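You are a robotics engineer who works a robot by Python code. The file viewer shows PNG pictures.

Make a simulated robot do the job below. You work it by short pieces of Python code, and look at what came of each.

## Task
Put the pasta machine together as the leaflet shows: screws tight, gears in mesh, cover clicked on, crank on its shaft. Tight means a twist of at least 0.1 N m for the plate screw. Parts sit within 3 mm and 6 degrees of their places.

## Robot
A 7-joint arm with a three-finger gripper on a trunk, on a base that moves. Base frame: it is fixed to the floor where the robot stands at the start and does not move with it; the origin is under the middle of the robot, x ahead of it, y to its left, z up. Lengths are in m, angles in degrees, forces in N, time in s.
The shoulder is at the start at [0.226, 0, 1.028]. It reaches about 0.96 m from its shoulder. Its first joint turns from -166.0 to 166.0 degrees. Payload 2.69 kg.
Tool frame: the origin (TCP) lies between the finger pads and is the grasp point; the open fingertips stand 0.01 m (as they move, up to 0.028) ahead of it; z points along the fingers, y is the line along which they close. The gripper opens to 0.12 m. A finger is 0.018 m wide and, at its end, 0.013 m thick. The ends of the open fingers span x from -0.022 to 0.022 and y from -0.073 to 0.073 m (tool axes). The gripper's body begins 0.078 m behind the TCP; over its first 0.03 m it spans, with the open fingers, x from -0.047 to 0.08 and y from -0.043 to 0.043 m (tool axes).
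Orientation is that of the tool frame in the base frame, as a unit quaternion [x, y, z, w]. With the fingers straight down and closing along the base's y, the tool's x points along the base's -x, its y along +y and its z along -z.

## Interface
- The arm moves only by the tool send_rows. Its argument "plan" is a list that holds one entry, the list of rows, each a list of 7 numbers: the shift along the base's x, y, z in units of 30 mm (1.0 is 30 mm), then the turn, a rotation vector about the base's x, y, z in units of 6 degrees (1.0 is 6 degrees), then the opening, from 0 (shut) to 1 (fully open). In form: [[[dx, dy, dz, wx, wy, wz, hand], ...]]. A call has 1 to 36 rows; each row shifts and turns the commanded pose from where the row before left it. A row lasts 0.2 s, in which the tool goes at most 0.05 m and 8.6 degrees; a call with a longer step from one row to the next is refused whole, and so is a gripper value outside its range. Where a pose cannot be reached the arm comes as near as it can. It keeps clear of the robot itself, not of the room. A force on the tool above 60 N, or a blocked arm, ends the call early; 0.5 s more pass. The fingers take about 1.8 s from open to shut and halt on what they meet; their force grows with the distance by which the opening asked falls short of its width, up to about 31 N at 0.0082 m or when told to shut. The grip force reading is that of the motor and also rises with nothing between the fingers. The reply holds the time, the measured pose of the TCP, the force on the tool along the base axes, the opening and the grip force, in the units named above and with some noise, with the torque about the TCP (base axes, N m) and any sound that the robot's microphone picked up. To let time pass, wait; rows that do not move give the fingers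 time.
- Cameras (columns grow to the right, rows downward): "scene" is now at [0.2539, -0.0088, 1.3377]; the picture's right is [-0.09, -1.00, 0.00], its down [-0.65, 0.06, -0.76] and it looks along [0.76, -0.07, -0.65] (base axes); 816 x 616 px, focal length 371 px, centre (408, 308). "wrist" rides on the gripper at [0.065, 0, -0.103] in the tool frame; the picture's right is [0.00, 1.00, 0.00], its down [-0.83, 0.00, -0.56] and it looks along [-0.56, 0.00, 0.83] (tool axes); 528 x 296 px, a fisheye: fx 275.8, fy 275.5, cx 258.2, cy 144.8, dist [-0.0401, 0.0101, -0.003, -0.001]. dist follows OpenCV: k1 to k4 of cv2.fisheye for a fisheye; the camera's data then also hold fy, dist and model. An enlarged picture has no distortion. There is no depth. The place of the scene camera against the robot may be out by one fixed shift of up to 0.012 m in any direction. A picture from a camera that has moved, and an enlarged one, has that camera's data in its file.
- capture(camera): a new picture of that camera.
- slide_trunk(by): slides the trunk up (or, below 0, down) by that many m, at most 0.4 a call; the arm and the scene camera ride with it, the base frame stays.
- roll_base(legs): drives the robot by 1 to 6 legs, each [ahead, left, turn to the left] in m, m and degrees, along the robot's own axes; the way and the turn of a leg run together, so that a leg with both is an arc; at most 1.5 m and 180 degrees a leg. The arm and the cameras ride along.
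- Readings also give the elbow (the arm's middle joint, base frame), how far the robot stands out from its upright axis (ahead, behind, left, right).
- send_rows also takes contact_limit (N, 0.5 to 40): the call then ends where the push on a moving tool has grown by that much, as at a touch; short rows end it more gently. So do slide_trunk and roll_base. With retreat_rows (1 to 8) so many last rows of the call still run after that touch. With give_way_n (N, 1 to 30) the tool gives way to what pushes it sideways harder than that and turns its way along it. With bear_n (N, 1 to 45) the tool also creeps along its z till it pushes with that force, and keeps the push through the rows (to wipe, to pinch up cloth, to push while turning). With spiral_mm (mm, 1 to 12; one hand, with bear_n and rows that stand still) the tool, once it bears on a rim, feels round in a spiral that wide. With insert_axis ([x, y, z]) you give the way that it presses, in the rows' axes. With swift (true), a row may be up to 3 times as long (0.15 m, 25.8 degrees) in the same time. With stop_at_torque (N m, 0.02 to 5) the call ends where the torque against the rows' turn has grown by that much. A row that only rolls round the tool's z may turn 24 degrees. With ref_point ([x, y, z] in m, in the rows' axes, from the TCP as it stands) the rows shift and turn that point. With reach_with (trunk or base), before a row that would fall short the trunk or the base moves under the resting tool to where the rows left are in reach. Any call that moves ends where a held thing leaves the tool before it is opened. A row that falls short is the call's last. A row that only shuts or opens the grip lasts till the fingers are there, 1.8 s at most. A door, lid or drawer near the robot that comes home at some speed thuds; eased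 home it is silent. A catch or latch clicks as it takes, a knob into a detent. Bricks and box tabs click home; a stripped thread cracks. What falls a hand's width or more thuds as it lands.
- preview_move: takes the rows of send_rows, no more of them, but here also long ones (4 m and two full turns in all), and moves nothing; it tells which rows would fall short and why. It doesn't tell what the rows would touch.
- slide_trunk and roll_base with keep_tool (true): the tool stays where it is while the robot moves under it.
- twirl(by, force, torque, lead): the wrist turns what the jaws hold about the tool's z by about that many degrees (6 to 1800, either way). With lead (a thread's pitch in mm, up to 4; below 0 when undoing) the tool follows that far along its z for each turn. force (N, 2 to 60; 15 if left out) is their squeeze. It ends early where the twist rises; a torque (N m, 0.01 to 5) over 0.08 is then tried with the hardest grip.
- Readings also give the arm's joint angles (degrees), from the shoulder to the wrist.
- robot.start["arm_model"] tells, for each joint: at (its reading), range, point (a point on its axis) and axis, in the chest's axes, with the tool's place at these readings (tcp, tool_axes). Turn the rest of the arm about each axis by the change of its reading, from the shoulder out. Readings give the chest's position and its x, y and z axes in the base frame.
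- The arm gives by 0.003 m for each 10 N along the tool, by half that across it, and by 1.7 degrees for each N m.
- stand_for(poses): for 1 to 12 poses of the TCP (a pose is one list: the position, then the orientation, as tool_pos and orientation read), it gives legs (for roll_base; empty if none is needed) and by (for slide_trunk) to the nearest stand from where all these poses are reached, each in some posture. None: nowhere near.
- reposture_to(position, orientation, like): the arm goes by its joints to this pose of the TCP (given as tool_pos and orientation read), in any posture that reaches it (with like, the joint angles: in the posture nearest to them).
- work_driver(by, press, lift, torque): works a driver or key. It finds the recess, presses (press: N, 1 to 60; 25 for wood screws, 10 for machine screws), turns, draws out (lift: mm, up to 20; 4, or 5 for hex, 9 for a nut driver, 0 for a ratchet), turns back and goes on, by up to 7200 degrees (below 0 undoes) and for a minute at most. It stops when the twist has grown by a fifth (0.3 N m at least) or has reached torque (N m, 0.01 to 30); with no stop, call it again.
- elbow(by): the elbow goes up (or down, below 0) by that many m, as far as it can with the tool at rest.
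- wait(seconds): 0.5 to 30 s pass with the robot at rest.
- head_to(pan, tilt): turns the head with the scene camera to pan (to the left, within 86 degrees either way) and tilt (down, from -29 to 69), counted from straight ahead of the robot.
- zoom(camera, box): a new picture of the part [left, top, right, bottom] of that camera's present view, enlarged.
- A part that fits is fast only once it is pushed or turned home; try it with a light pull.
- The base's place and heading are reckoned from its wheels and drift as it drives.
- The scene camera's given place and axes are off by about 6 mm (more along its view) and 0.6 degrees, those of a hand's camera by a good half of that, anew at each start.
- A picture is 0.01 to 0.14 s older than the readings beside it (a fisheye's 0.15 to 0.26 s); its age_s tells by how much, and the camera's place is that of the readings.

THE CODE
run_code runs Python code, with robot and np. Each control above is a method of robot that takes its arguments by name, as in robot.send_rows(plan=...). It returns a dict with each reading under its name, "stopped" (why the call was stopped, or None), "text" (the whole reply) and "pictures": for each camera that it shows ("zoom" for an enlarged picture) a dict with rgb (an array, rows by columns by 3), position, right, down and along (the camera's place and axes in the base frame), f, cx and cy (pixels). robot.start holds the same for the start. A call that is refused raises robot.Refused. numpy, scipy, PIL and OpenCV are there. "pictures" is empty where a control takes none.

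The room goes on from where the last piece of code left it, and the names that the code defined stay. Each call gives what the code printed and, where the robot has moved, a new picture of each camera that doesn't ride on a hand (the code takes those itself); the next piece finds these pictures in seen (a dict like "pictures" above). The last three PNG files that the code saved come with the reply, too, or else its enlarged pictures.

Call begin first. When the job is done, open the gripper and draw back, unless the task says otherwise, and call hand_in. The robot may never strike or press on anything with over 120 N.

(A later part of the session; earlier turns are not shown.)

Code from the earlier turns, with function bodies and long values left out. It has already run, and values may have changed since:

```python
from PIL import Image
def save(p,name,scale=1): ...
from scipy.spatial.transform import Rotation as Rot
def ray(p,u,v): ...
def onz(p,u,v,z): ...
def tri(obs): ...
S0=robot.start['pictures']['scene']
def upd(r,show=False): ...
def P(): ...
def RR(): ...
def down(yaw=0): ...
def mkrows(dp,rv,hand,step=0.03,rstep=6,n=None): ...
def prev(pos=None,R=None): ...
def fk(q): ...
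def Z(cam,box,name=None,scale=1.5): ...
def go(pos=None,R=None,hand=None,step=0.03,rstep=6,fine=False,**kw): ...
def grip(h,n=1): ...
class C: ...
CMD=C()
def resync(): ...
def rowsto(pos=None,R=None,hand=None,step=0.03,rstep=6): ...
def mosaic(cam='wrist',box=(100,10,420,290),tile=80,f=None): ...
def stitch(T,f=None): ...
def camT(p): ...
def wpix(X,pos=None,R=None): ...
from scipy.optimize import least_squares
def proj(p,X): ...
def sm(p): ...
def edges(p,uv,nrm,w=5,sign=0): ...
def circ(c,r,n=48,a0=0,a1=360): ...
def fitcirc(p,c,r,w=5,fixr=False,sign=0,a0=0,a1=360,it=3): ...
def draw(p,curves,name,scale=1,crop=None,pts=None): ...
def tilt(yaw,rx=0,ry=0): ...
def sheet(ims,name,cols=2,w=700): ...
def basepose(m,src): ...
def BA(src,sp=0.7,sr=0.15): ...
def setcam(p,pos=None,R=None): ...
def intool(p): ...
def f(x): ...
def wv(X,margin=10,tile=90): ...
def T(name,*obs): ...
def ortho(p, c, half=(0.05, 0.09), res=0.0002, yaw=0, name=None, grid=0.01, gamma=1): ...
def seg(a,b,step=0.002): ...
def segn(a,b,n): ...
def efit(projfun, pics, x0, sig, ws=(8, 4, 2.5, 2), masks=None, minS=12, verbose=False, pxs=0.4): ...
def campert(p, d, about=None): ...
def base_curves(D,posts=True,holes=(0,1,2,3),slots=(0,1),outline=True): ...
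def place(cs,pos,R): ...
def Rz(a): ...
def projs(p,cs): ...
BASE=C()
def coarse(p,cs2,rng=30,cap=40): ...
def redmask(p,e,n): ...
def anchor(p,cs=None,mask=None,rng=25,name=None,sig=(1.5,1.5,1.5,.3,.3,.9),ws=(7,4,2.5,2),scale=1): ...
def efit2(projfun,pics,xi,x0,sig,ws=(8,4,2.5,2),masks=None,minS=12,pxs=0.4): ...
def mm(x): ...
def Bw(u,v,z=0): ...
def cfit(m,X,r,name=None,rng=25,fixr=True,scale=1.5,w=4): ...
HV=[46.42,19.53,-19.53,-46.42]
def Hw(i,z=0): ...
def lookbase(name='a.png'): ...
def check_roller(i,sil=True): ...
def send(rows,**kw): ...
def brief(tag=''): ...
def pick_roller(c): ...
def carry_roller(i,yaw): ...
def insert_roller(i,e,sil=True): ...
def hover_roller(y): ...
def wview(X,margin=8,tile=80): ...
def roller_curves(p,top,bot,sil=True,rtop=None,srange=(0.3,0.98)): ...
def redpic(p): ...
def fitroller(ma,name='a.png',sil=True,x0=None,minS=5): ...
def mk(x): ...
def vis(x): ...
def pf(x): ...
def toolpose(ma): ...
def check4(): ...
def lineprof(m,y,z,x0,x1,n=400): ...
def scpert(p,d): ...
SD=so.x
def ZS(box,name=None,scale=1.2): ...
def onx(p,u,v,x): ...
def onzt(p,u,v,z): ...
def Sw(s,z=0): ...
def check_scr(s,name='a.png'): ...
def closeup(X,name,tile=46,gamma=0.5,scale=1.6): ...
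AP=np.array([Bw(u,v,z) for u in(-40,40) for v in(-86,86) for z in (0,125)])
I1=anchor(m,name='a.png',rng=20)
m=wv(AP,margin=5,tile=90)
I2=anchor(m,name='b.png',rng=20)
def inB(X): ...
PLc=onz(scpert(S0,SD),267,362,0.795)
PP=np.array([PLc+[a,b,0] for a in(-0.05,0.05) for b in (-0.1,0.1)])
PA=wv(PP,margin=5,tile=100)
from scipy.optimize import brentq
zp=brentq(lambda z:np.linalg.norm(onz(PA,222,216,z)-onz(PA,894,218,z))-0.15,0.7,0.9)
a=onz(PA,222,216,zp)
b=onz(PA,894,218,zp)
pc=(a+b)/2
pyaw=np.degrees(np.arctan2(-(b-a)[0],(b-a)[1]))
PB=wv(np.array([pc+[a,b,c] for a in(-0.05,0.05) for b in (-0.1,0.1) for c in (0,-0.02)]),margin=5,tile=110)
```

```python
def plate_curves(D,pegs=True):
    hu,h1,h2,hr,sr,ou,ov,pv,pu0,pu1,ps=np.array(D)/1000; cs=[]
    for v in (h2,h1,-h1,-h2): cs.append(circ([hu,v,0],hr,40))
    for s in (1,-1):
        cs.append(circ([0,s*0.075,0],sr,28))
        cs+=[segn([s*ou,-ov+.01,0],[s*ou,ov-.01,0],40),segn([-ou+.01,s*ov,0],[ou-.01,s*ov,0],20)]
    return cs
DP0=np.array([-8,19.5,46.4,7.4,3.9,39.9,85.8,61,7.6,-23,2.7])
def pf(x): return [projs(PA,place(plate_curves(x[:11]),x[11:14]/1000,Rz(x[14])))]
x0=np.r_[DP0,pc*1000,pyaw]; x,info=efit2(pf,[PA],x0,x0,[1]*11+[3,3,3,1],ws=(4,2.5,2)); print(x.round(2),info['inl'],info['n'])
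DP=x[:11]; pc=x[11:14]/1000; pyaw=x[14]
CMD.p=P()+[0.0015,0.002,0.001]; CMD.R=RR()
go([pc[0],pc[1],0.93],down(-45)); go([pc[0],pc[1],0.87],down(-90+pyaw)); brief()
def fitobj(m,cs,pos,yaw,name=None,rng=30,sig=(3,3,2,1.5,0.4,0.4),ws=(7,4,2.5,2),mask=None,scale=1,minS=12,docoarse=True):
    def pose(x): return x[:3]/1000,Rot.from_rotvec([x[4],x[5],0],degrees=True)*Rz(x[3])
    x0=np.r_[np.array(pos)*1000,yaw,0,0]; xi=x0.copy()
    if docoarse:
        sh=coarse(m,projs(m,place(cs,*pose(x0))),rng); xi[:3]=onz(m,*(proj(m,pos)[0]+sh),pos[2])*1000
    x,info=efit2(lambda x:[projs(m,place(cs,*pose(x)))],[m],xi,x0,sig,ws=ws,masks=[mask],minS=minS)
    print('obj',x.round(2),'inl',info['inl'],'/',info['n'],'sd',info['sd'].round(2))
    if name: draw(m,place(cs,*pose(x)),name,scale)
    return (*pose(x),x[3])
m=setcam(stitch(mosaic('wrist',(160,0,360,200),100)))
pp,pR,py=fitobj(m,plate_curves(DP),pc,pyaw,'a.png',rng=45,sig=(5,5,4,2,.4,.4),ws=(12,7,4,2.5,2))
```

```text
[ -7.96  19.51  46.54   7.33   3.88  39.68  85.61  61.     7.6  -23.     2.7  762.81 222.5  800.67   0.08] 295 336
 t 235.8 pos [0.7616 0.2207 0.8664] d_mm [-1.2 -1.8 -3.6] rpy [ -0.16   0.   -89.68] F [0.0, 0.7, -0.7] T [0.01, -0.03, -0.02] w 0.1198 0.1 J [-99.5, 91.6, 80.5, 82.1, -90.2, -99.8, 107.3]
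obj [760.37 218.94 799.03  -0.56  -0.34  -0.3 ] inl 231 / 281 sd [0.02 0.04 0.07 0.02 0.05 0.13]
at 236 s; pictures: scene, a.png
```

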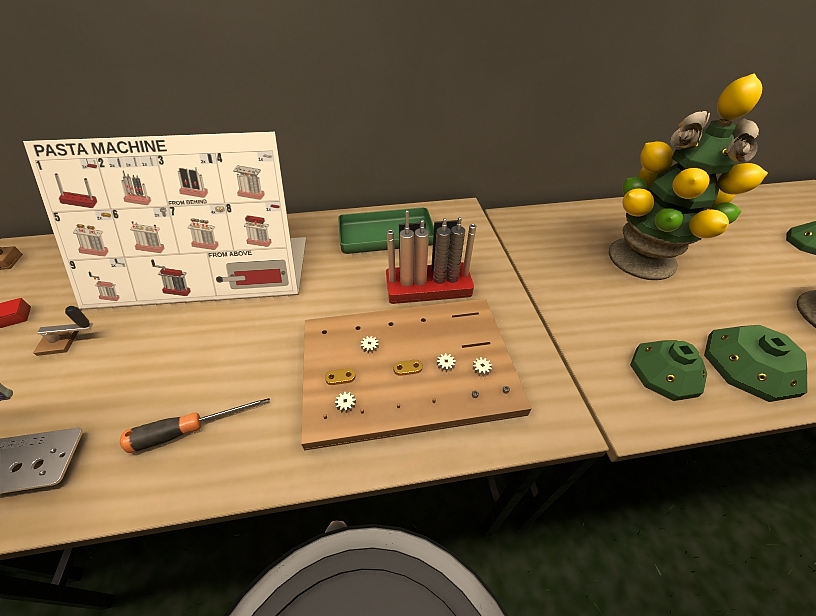

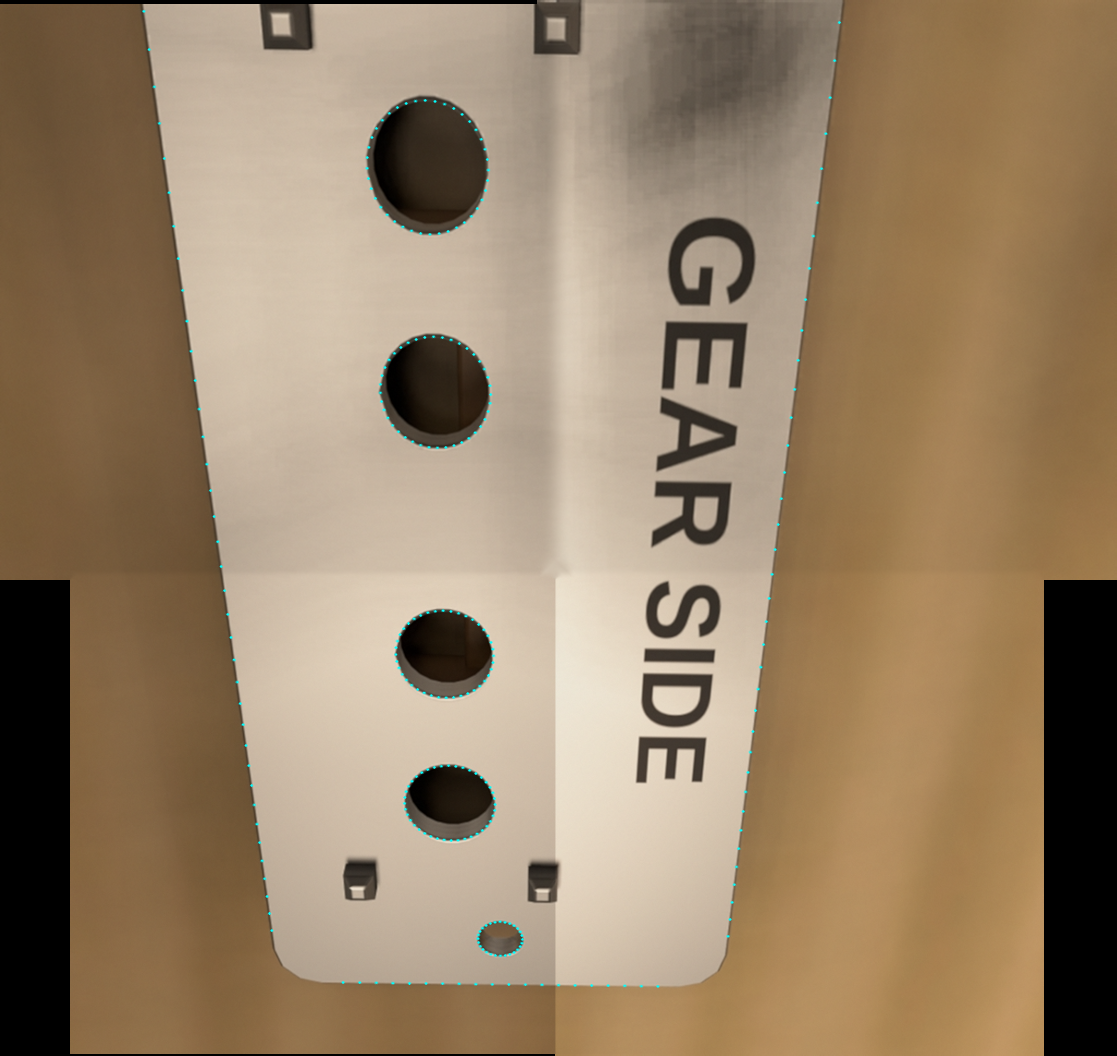

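```python
go([pp[0],pp[1],0.84],down(-90+py),hand=0.85); go([pp[0],pp[1],pp[2]+0.0115],step=0.006,contact_limit=4); brief()
def lookplate(): return setcam(stitch(mosaic('wrist',(150,0,370,230),120)))
m=lookplate(); pp,pR,py=fitobj(m,plate_curves(DP),pp,py,'a.png',rng=25,sig=(5,5,4,2,.4,.4),ws=(12,7,4,2.5,2)); print(mm(pp-CMD.p))
d=pp-CMD.p; d[2]+=0.0115
assert np.linalg.norm(d)<0.005
go(CMD.p+d,down(-90+py)); grip(0.72); grip(0.66); brief(); grip(0.0); upd(robot.wait(seconds=0.6)); brief('gripped')
go(CMD.p+[0,0,0.03],step=0.005); upd(robot.wait(seconds=0.6)); brief('lifted')
m=lookplate(); pp,pR,py=fitobj(m,plate_curves(DP),CMD.p+[0,0,-0.0115],py,'a.png',rng=25,sig=(5,5,4,2,1,1),ws=(12,7,4,2.5,2)); print(mm(pp-CMD.p))
```

```text
t 238.2 pos [0.7581 0.2177 0.808 ] d_mm [-2.3 -1.2 -2.5] rpy [ -0.24   0.08 -90.16] F [0.0, 0.4, 0.4] T [-0.04, 0.03, 0.01] w 0.1016 0.2 J [-100.9, 88.0, 84.4, 84.5, -87.4, -95.6, 107.1]
obj [760.59 219.39 799.08  -0.59  -0.17  -0.56] inl 190 / 243 sd [0.02 0.03 0.04 0.02 0.04 0.11]
[  0.2   0.5 -11.5]
  NOTE: ['mean force: [-0.02, 0.1, 0.26]']
  NOTE: ['mean force: [-0.21, 0.21, -0.03]']
 t 240.2 pos [0.7593 0.2159 0.8075] d_mm [-1.3 -3.5 -3.1] rpy [ -0.16  -0.   -90.81] F [-0.4, -0.6, -0.1] T [-0.03, -0.03, 0.0] w 0.0796 0.1 J [-100.8, 88.0, 84.4, 84.4, -87.4, -95.6, 107.6]
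  NOTE: ['mean force: [-0.12, 0.05, 0.1]']
gripped t 241.6 pos [0.7593 0.2159 0.8076] d_mm [-1.3 -3.5 -3. ] rpy [ -0.16  -0.   -90.81] F [0.8, 0.3, 0.9] T [0.02, 0.02, -0.02] w 0.0796 29.0 J [-100.8, 88.0, 84.4, 84.4, -87.4, -95.6, 107.6]
lifted t 243.9 pos [0.7597 0.2172 0.8369] d_mm [-0.9 -2.2 -3.7] rpy [ -0.16  -0.   -90.81] F [-0.4, 0.3, -2.1] T [0.0, 0.01, -0.01] w 0.0796 29.0 J [-100.4, 89.6, 82.5, 83.8, -88.8, -97.6, 107.7]
obj [760.4  219.71 830.26  -0.29  -0.22  -0.54] inl 178 / 242 sd [0.02 0.04 0.04 0.02 0.04 0.11]
[ -0.2   0.3 -10.3]
at 244 s; pictures: scene, a.png
```

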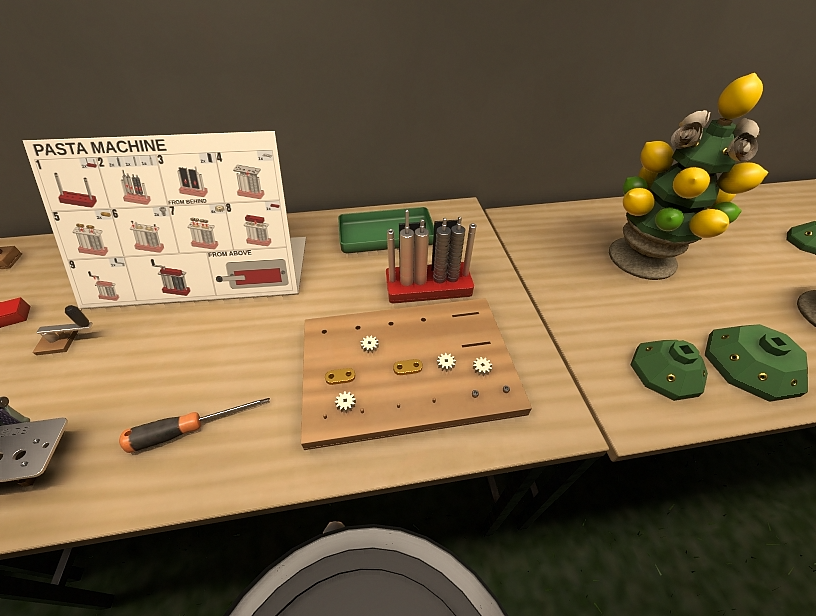

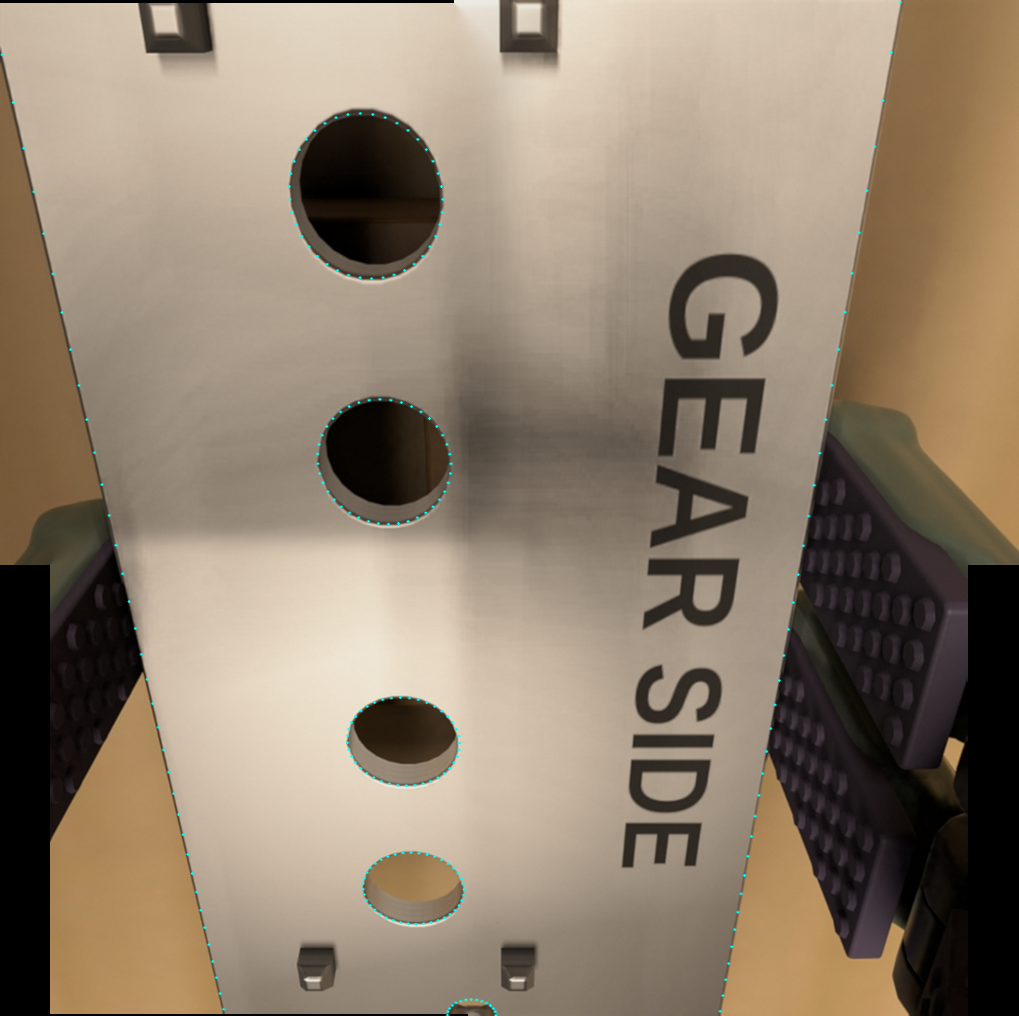

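```python
PLT=CMD.R.inv().apply(pp-CMD.p); PLR=CMD.R.inv()*pR
go([0.78,0.2,1.0],step=0.02); go([0.86,-0.2,1.03],step=0.025); tg=Bw(0,0,0)
go([tg[0],tg[1],1.025],down(-90+BASE.yaw-0.3),step=0.02); go([tg[0],tg[1],0.995],step=0.008,contact_limit=3); brief()
m=lookplate(); pp,pR,py=fitobj(m,plate_curves(DP),CMD.p+CMD.R.apply(PLT),BASE.yaw,None,rng=10,sig=(5,5,4,2,1,1)); 
tips=[Bw(-8.12,HV[i],165.3 if i==0 else 143.8) for i in range(4)]
draw(m,[circ(t,0.0028,24) for t in tips],'a.png')
Zs=ZS([370,185,500,280],'b.png',1.3)
```

```text
t 255.0 pos [ 1.0237 -0.4333  0.993 ] d_mm [-0.7  0.3 -2. ] rpy [ -0.17   0.16 -92.76] F [-0.2, -0.6, -1.9] T [0.0, -0.02, 0.04] w 0.0796 29.1 J [-24.0, 111.2, 86.2, 74.3, -109.6, -99.2, 40.4]
obj [1024.15 -433.16  984.75   -2.41   -0.23   -0.63] inl 145 / 238 sd [0.02 0.04 0.04 0.02 0.04 0.11]
at 255 s; pictures: scene, a.png, b.png
```

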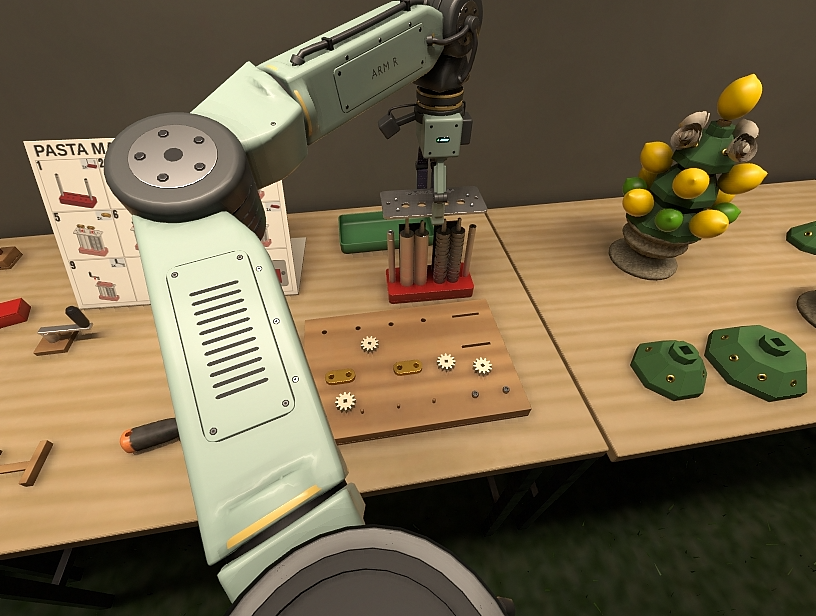

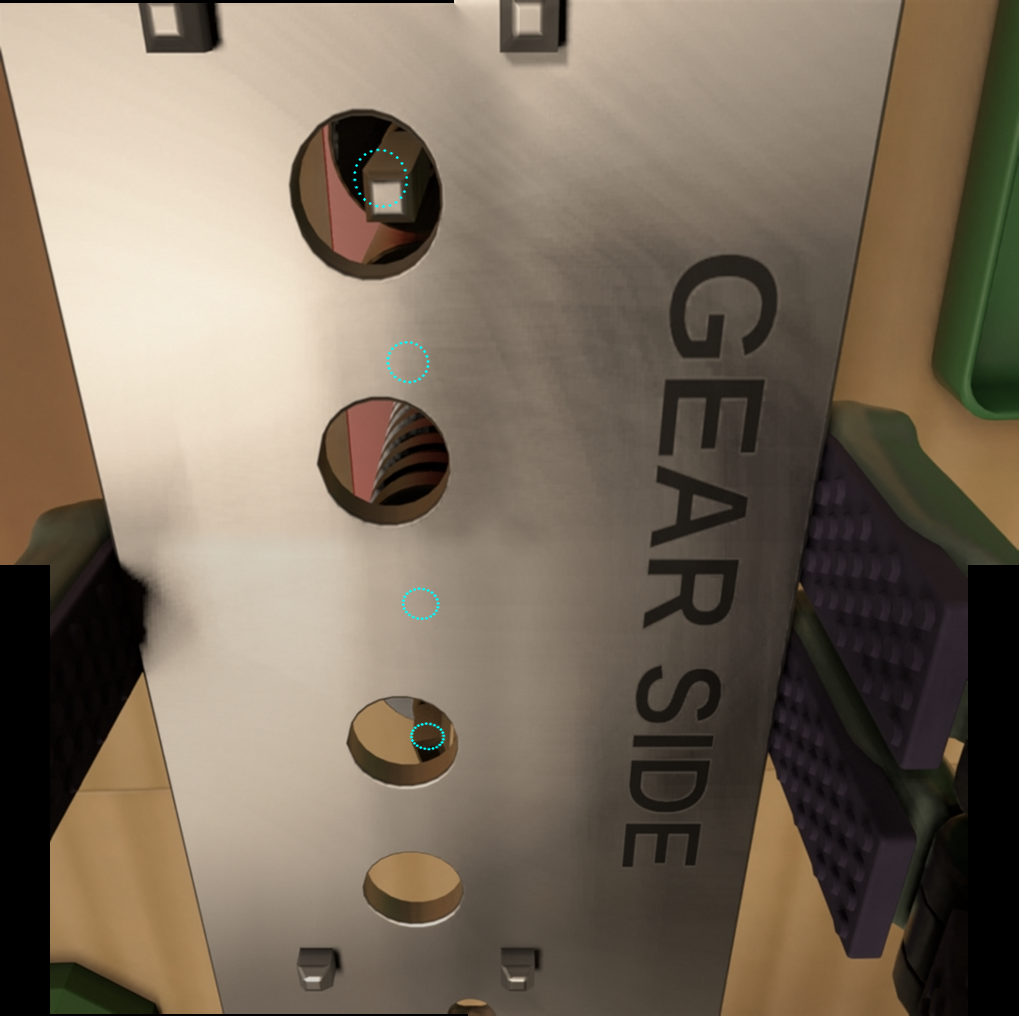

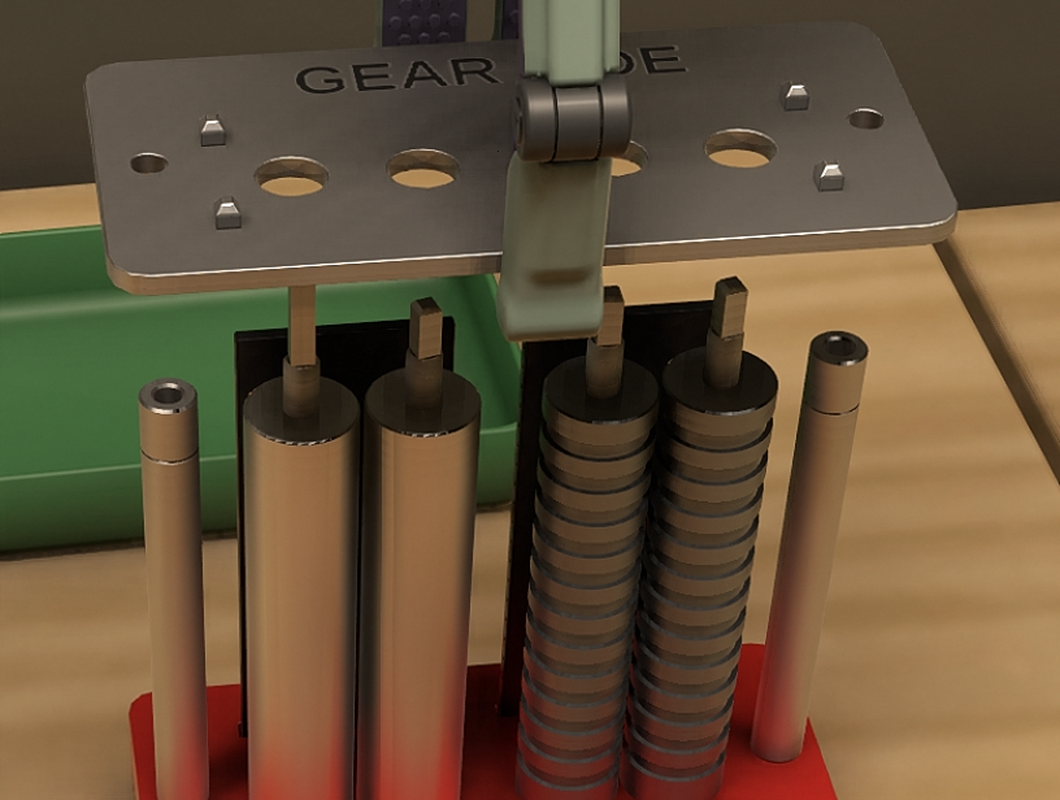

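```python
X=onz(m,387,198,tips[0][2]); e=X-tips[0]; print(mm(e))
go(CMD.p+[e[0]+0.0002,e[1]-0.0004,-0.003]); go([CMD.p[0],CMD.p[1],0.9465],step=0.004,contact_limit=3); brief()
m=setcam(stitch(mosaic('wrist',(190,0,310,296),100))); pp,pR,py=fitobj(m,plate_curves(DP),CMD.p+CMD.R.apply(PLT),BASE.yaw,None,rng=10,sig=(5,5,4,2,1,1),docoarse=False)
draw(m,[circ(t,0.0028,24) for t in tips]+[circ(Bw(0,-75,120.75),0.0037,24)],'a.png'); print(m['rgb'].shape)
Zs=ZS([370,195,500,290],'b.png',1.3)
```

```text
[ 0.5 -1.9  0. ]
 t 258.4 pos [ 1.025  -0.4363  0.9451] d_mm [-0.  -0.4 -1.4] rpy [ -0.17   0.16 -92.76] F [0.5, 0.6, -1.1] T [0.02, 0.01, 0.01] w 0.0796 28.8 J [-24.6, 107.7, 88.3, 78.0, -107.0, -95.3, 38.6]
obj [1024.89 -435.31  936.38   -2.43   -0.31   -0.27] inl 128 / 201 sd [0.02 0.04 0.09 0.02 0.06 0.11]
(1505, 645, 3)
at 258 s; pictures: scene, a.png, b.png
```

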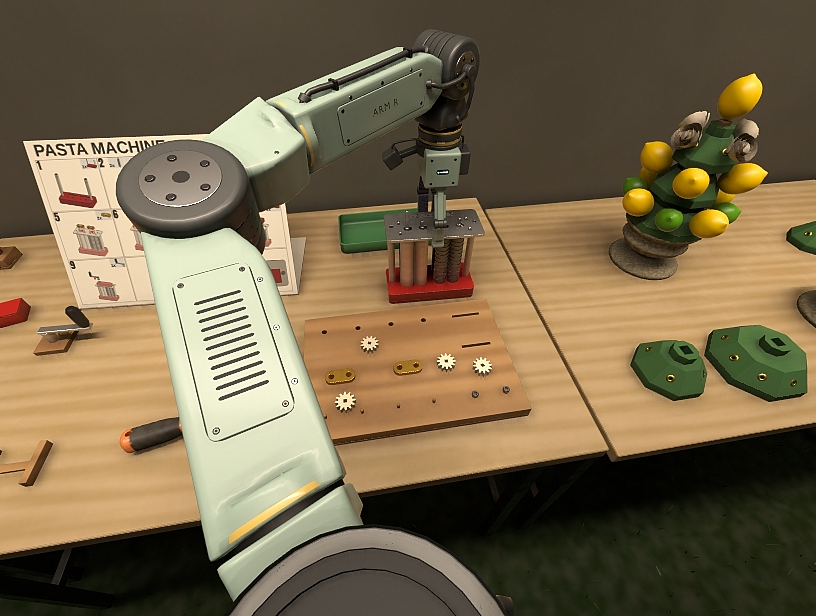

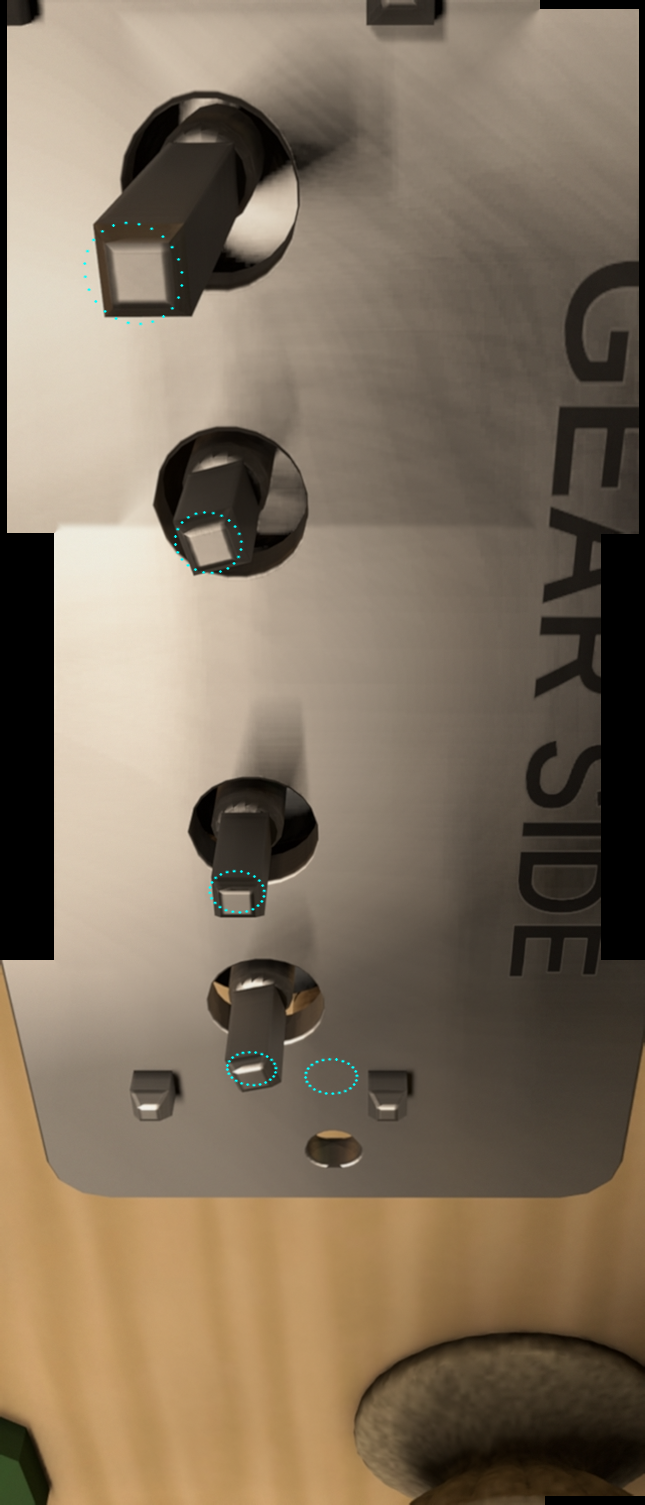

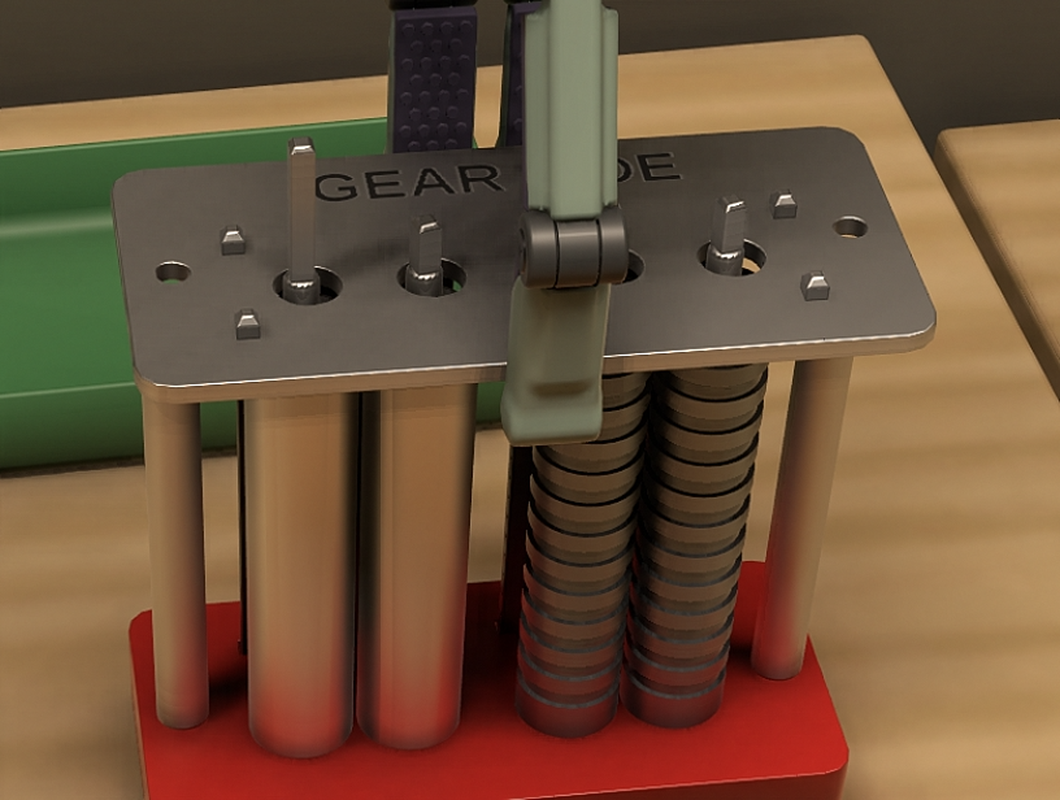

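```python
TB=np.array([[-7.9,46.8,165.3],[-7.8,20,143.6],[-8.3,-19.9,143.9],[-8.3,-46.4,143.9]])/1000
def tipfit(m,uvs):
    def f(x): return np.r_[(proj(m,x[:3]/1000+Rz(x[3]).apply(TB))-np.array(uvs)).ravel()/1.5,(x[2]-BASE.p[2]*1000)/2]
    so=least_squares(f,np.r_[BASE.p*1000,BASE.yaw]); print('base by tips',so.x.round(2),so.fun.round(1)); return so.x[:3]/1000,so.x[3]
bp,by=tipfit(m,[(140,272),(208,544),(236,900),(248,1070)])
print('plate-base',mm(pp-bp),py-by)
d=bp-pp; d[2]=-0.002
go(CMD.p+d,Rz(by-py)*CMD.R); 
m=setcam(stitch(mosaic('wrist',(190,0,310,296),100))); pp,pR,py=fitobj(m,plate_curves(DP),CMD.p+CMD.R.apply(PLT),BASE.yaw,None,rng=10,sig=(5,5,4,2,1,1),docoarse=False)
draw(m,[circ(bp+Rz(by).apply(t),0.0028,24) for t in TB],'a.png')
Zs=ZS([370,195,500,290],'b.png',1.3)
```

```text
base by tips [1024.27 -433.89  805.03   -2.58] [-1.1  1.1  2.7 -2.  -1.3 -0.9 -0.   1.6  0.1]
plate-base [  0.6  -1.4 131.3] 0.15436092705762583
obj [1024.11 -434.34  933.74   -2.47   -0.52   -0.34] inl 125 / 197 sd [0.02 0.04 0.1  0.02 0.06 0.11]
at 259 s; pictures: scene, a.png, b.png
```

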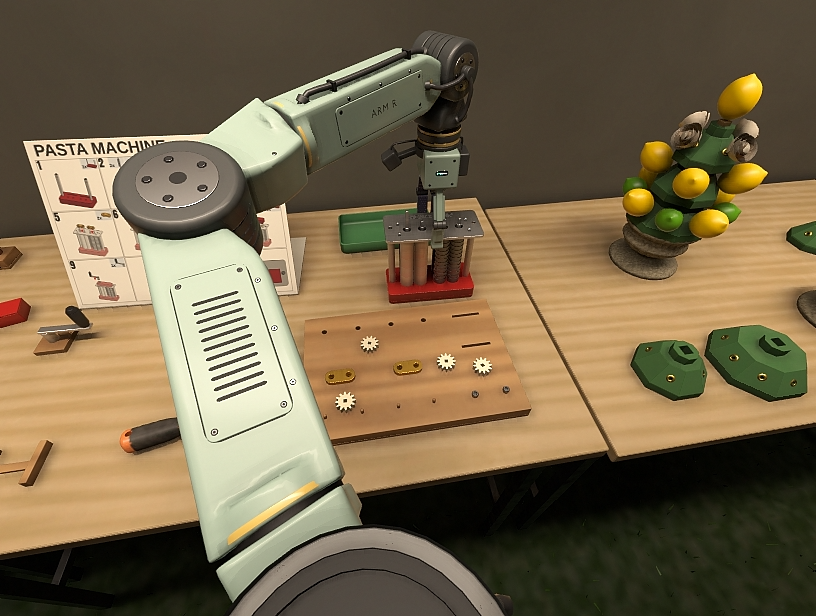

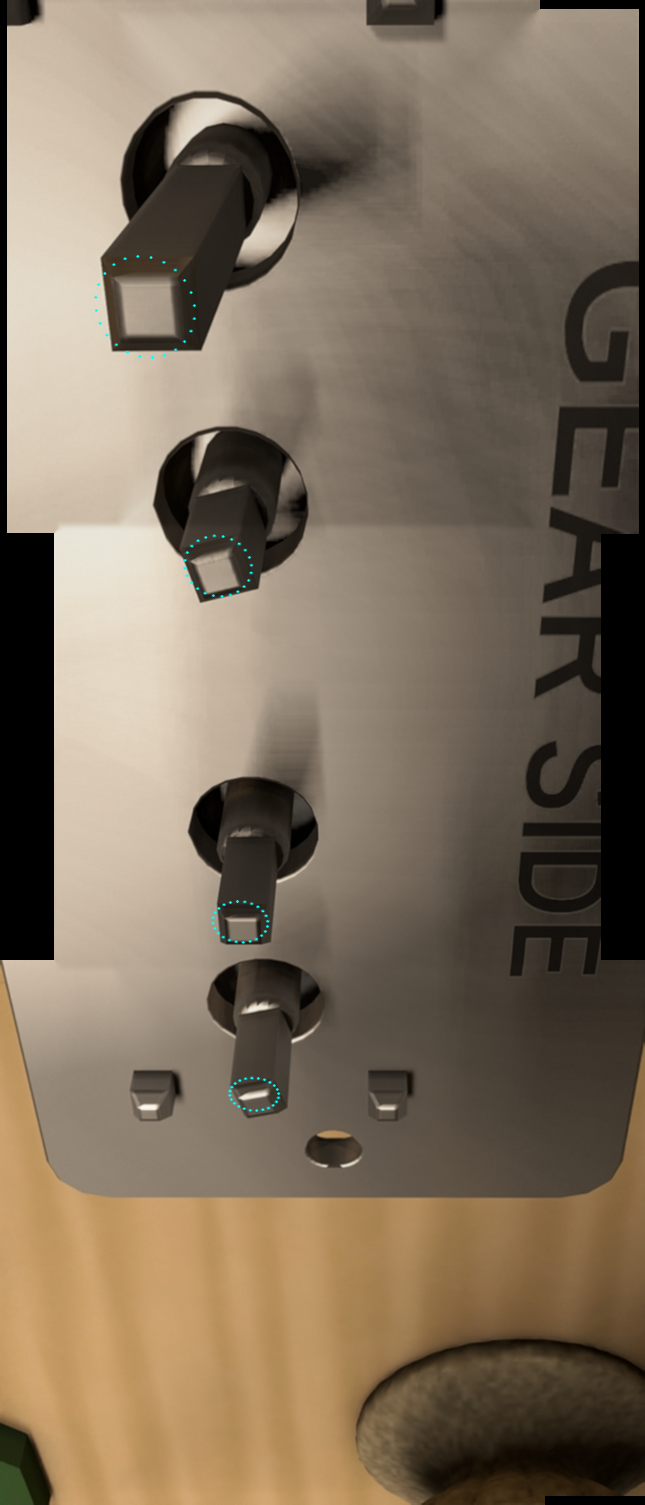

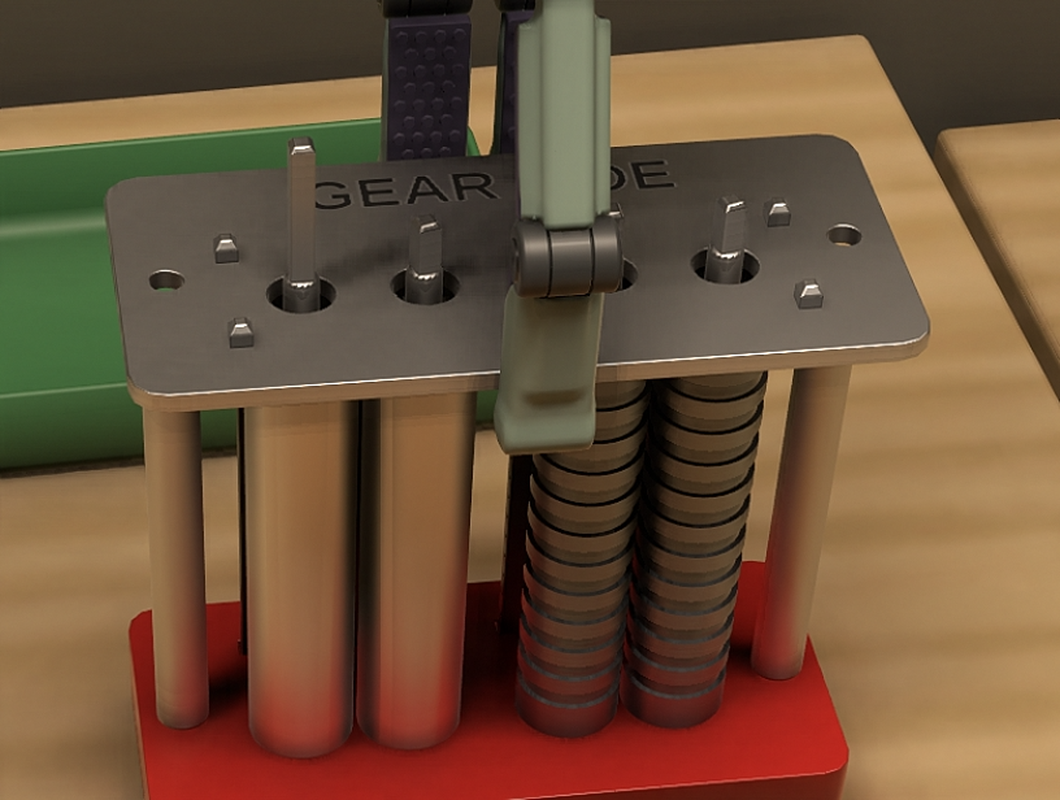

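```python
go(CMD.p+[0,0,-0.009],step=0.0012,contact_limit=4); brief()
m=setcam(stitch(mosaic('wrist',(190,0,310,296),100))); pp,pR,py=fitobj(m,plate_curves(DP),CMD.p+CMD.R.apply(PLT),BASE.yaw,None,rng=10,sig=(5,5,4,2,1,1),docoarse=False)
draw(m,[circ(bp+Rz(by).apply(t),0.0028,24) for t in TB],'a.png')
Zs=ZS([370,195,500,290],'b.png',1.3)
```

```text
STOPPED: stopped in row 6: the force on the tool changed by as much as was aske
 t 260.8 pos [ 1.0249 -0.4373  0.9397] d_mm [ 0.5 -2.8  0. ] rpy [ -0.08  -0.08 -92.68] F [0.1, 0.2, 0.5] T [-0.13, 0.01, 0.0] w 0.0796 29.0 J [-24.9, 107.2, 88.3, 78.3, -106.6, -95.1, 38.6]
obj [1024.13 -434.35  929.03   -2.5    -0.49   -0.3 ] inl 122 / 190 sd [0.02 0.04 0.1  0.03 0.06 0.11]
at 261 s; pictures: scene, a.png, b.png
```

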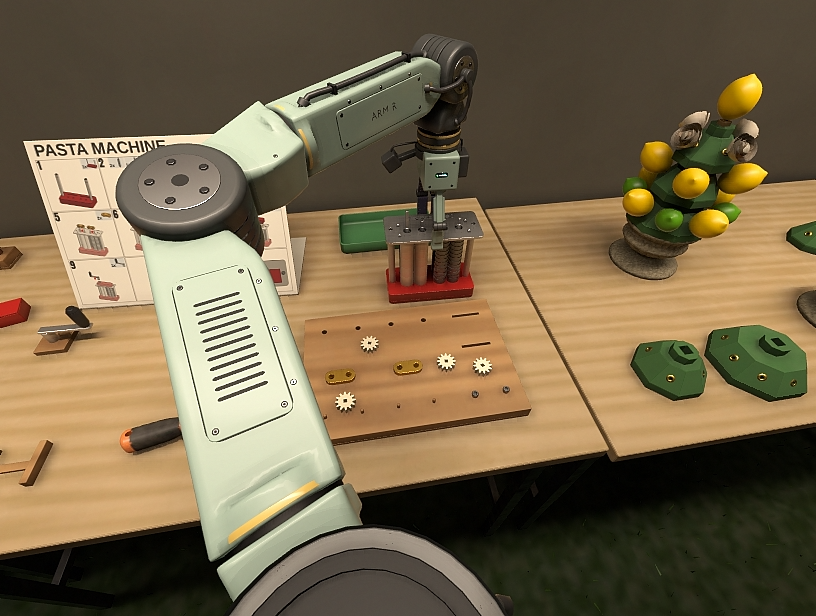

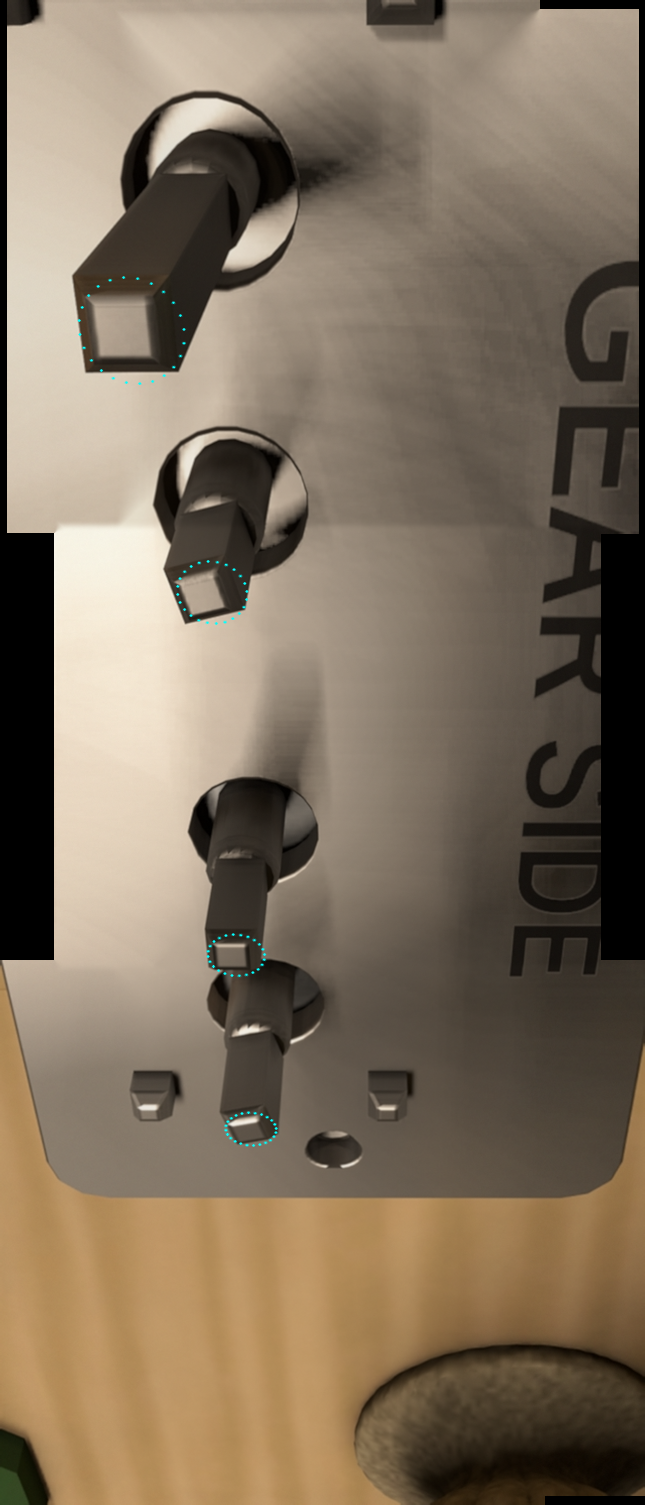

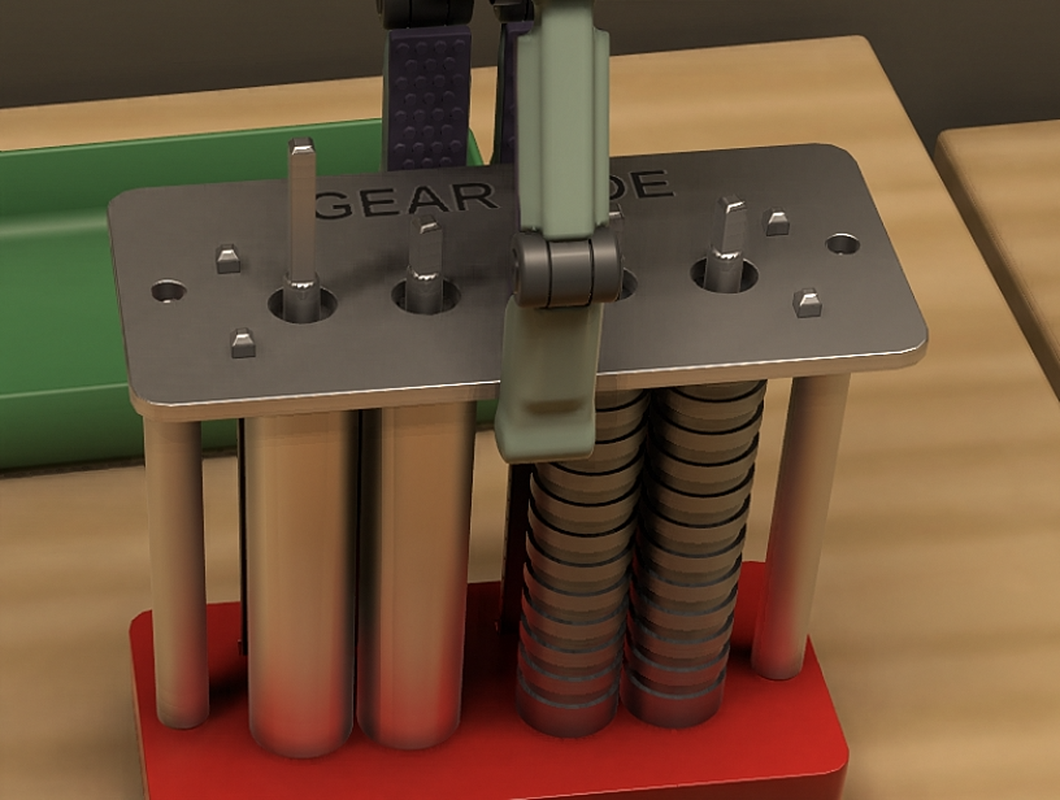

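```python
bp,by=tipfit(m,[(123,328),(203,592),(231,955),(245,1128)]); print('plate-base',mm(pp-bp),py-by)
go(CMD.p+[-0.0006,0.0001,-0.0004]); brief()
m=setcam(stitch(mosaic('wrist',(190,0,310,200),100))); draw(m,[circ(bp+Rz(by).apply(t),0.0028,24) for t in TB],'c.png',0.7)
grip(0.70); grip(0.85); brief(); go(CMD.p+[0,0,0.07],step=0.01)
go([1.075,-0.434,1.03],down(-2.4),hand=1.0); brief()
PPs=np.array([Bw(u,v,125) for u in(-40,40) for v in(-86,86)])
m=wv(PPs,margin=3,tile=90); pp,pR,py=fitobj(m,plate_curves(DP),Bw(0,0,124.8),BASE.yaw,None); save(m,'a.png'); I3=m
```

```text
base by tips [1023.7  -433.68  805.1    -2.68] [-0.6  0.3  1.5 -0.6 -0.7 -0.3 -0.   0.4  0.1]
plate-base [  0.4  -0.7 123.9] 0.186992609103533
 t 261.0 pos [ 1.0249 -0.4373  0.9397] d_mm [ 1.1 -2.9  0.4] rpy [ -0.08  -0.08 -92.68] F [0.5, 0.4, 0.6] T [-0.06, 0.05, 0.0] w 0.0796 28.6 J [-24.9, 107.2, 88.3, 78.3, -106.6, -95.1, 38.6]
  NOTE: ['mean force: [0.01, 0.12, -0.16]']
  NOTE: ['mean force: [-0.1, -0.12, -0.14]']
 t 262.4 pos [ 1.0249 -0.4373  0.9396] d_mm [ 1.1 -2.9  0.3] rpy [ -0.08  -0.08 -92.68] F [-0.3, -0.6, -0.1] T [-0.02, -0.01, 0.01] w 0.1019 0.1 J [-24.9, 107.2, 88.3, 78.3, -106.6, -95.1, 38.6]
 t 267.9 pos [ 1.0758 -0.4358  1.0312] d_mm [ 0.8 -1.8  1.2] rpy [-0.12  0.11 -2.18] F [0.1, -0.5, 0.1] T [0.01, 0.0, -0.02] w 0.12 0.1 J [-13.4, 116.0, 95.5, 52.1, -114.1, -101.7, -37.5]
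obj [1024.99 -432.99  928.55   -2.55   -0.12   -0.2 ] inl 181 / 219 sd [0.02 0.04 0.05 0.02 0.07 0.16]
at 268 s; pictures: scene, c.png, a.png
```

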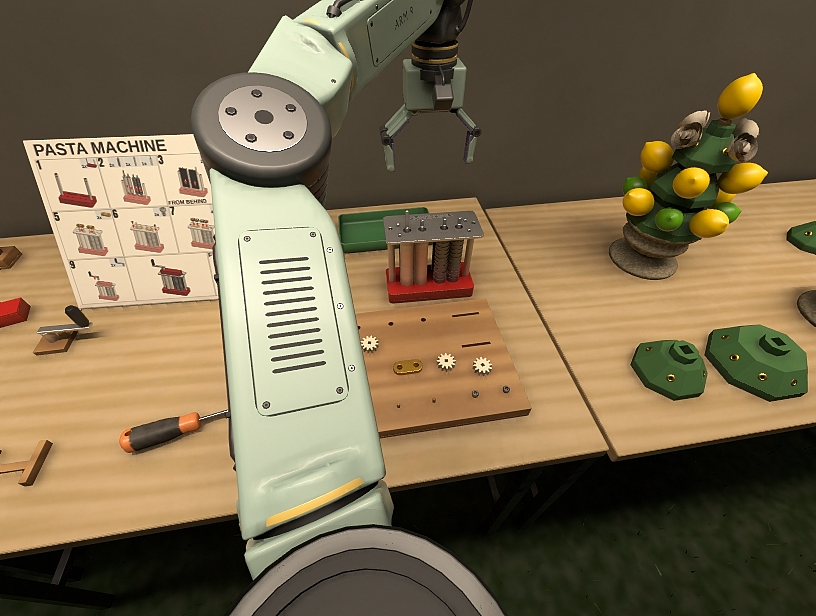

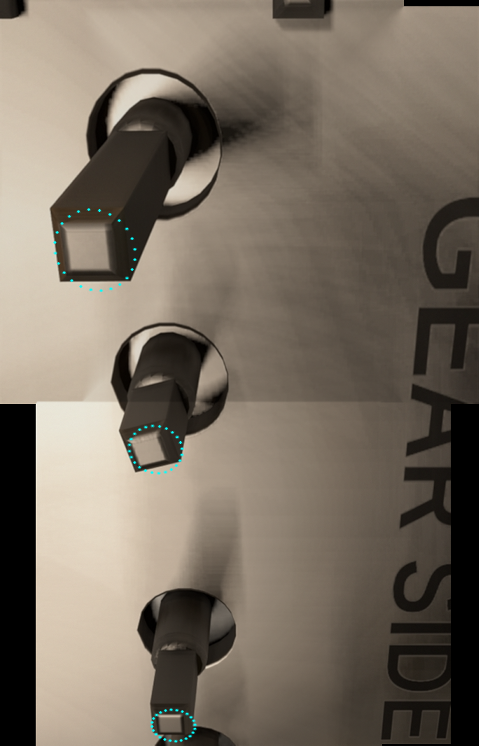

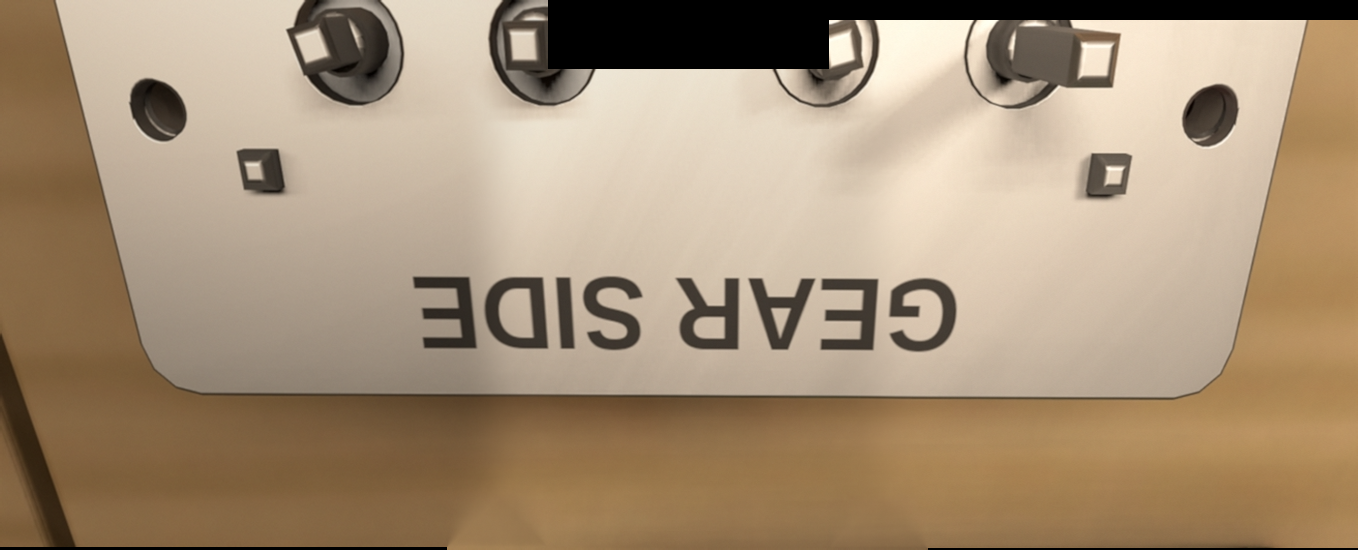

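```python
HVW=[]
for s in (1,-1):
    h=Bw(0,75*s,124.8); go([h[0]+0.048,h[1]-0.004,1.0]); 
    m=wv(h,margin=1,tile=40); c,rr=cfit(m,h,0.0039,None,rng=40,fixr=False); 
    HVW.append((m,c)); print('cam-hole',mm(m['position']-c))
ims=[]
for m,c in HVW:
    im=ortho(m,c+[0,0,-0.004],(0.007,0.007),0.00002,0,None,grid=0.001,gamma=0.55); ims.append(im)
sheet(ims,'a.png',w=0)
```

```text
circle [1026.4 -358.9  929.6] 3.92 0.061
cam-hole [-16.4   3.1 166.8]
circle [1021.4 -510.9  929.6] 3.89 0.059
cam-hole [-17.6   5.2 166.8]
at 270 s; pictures: scene, a.png
```

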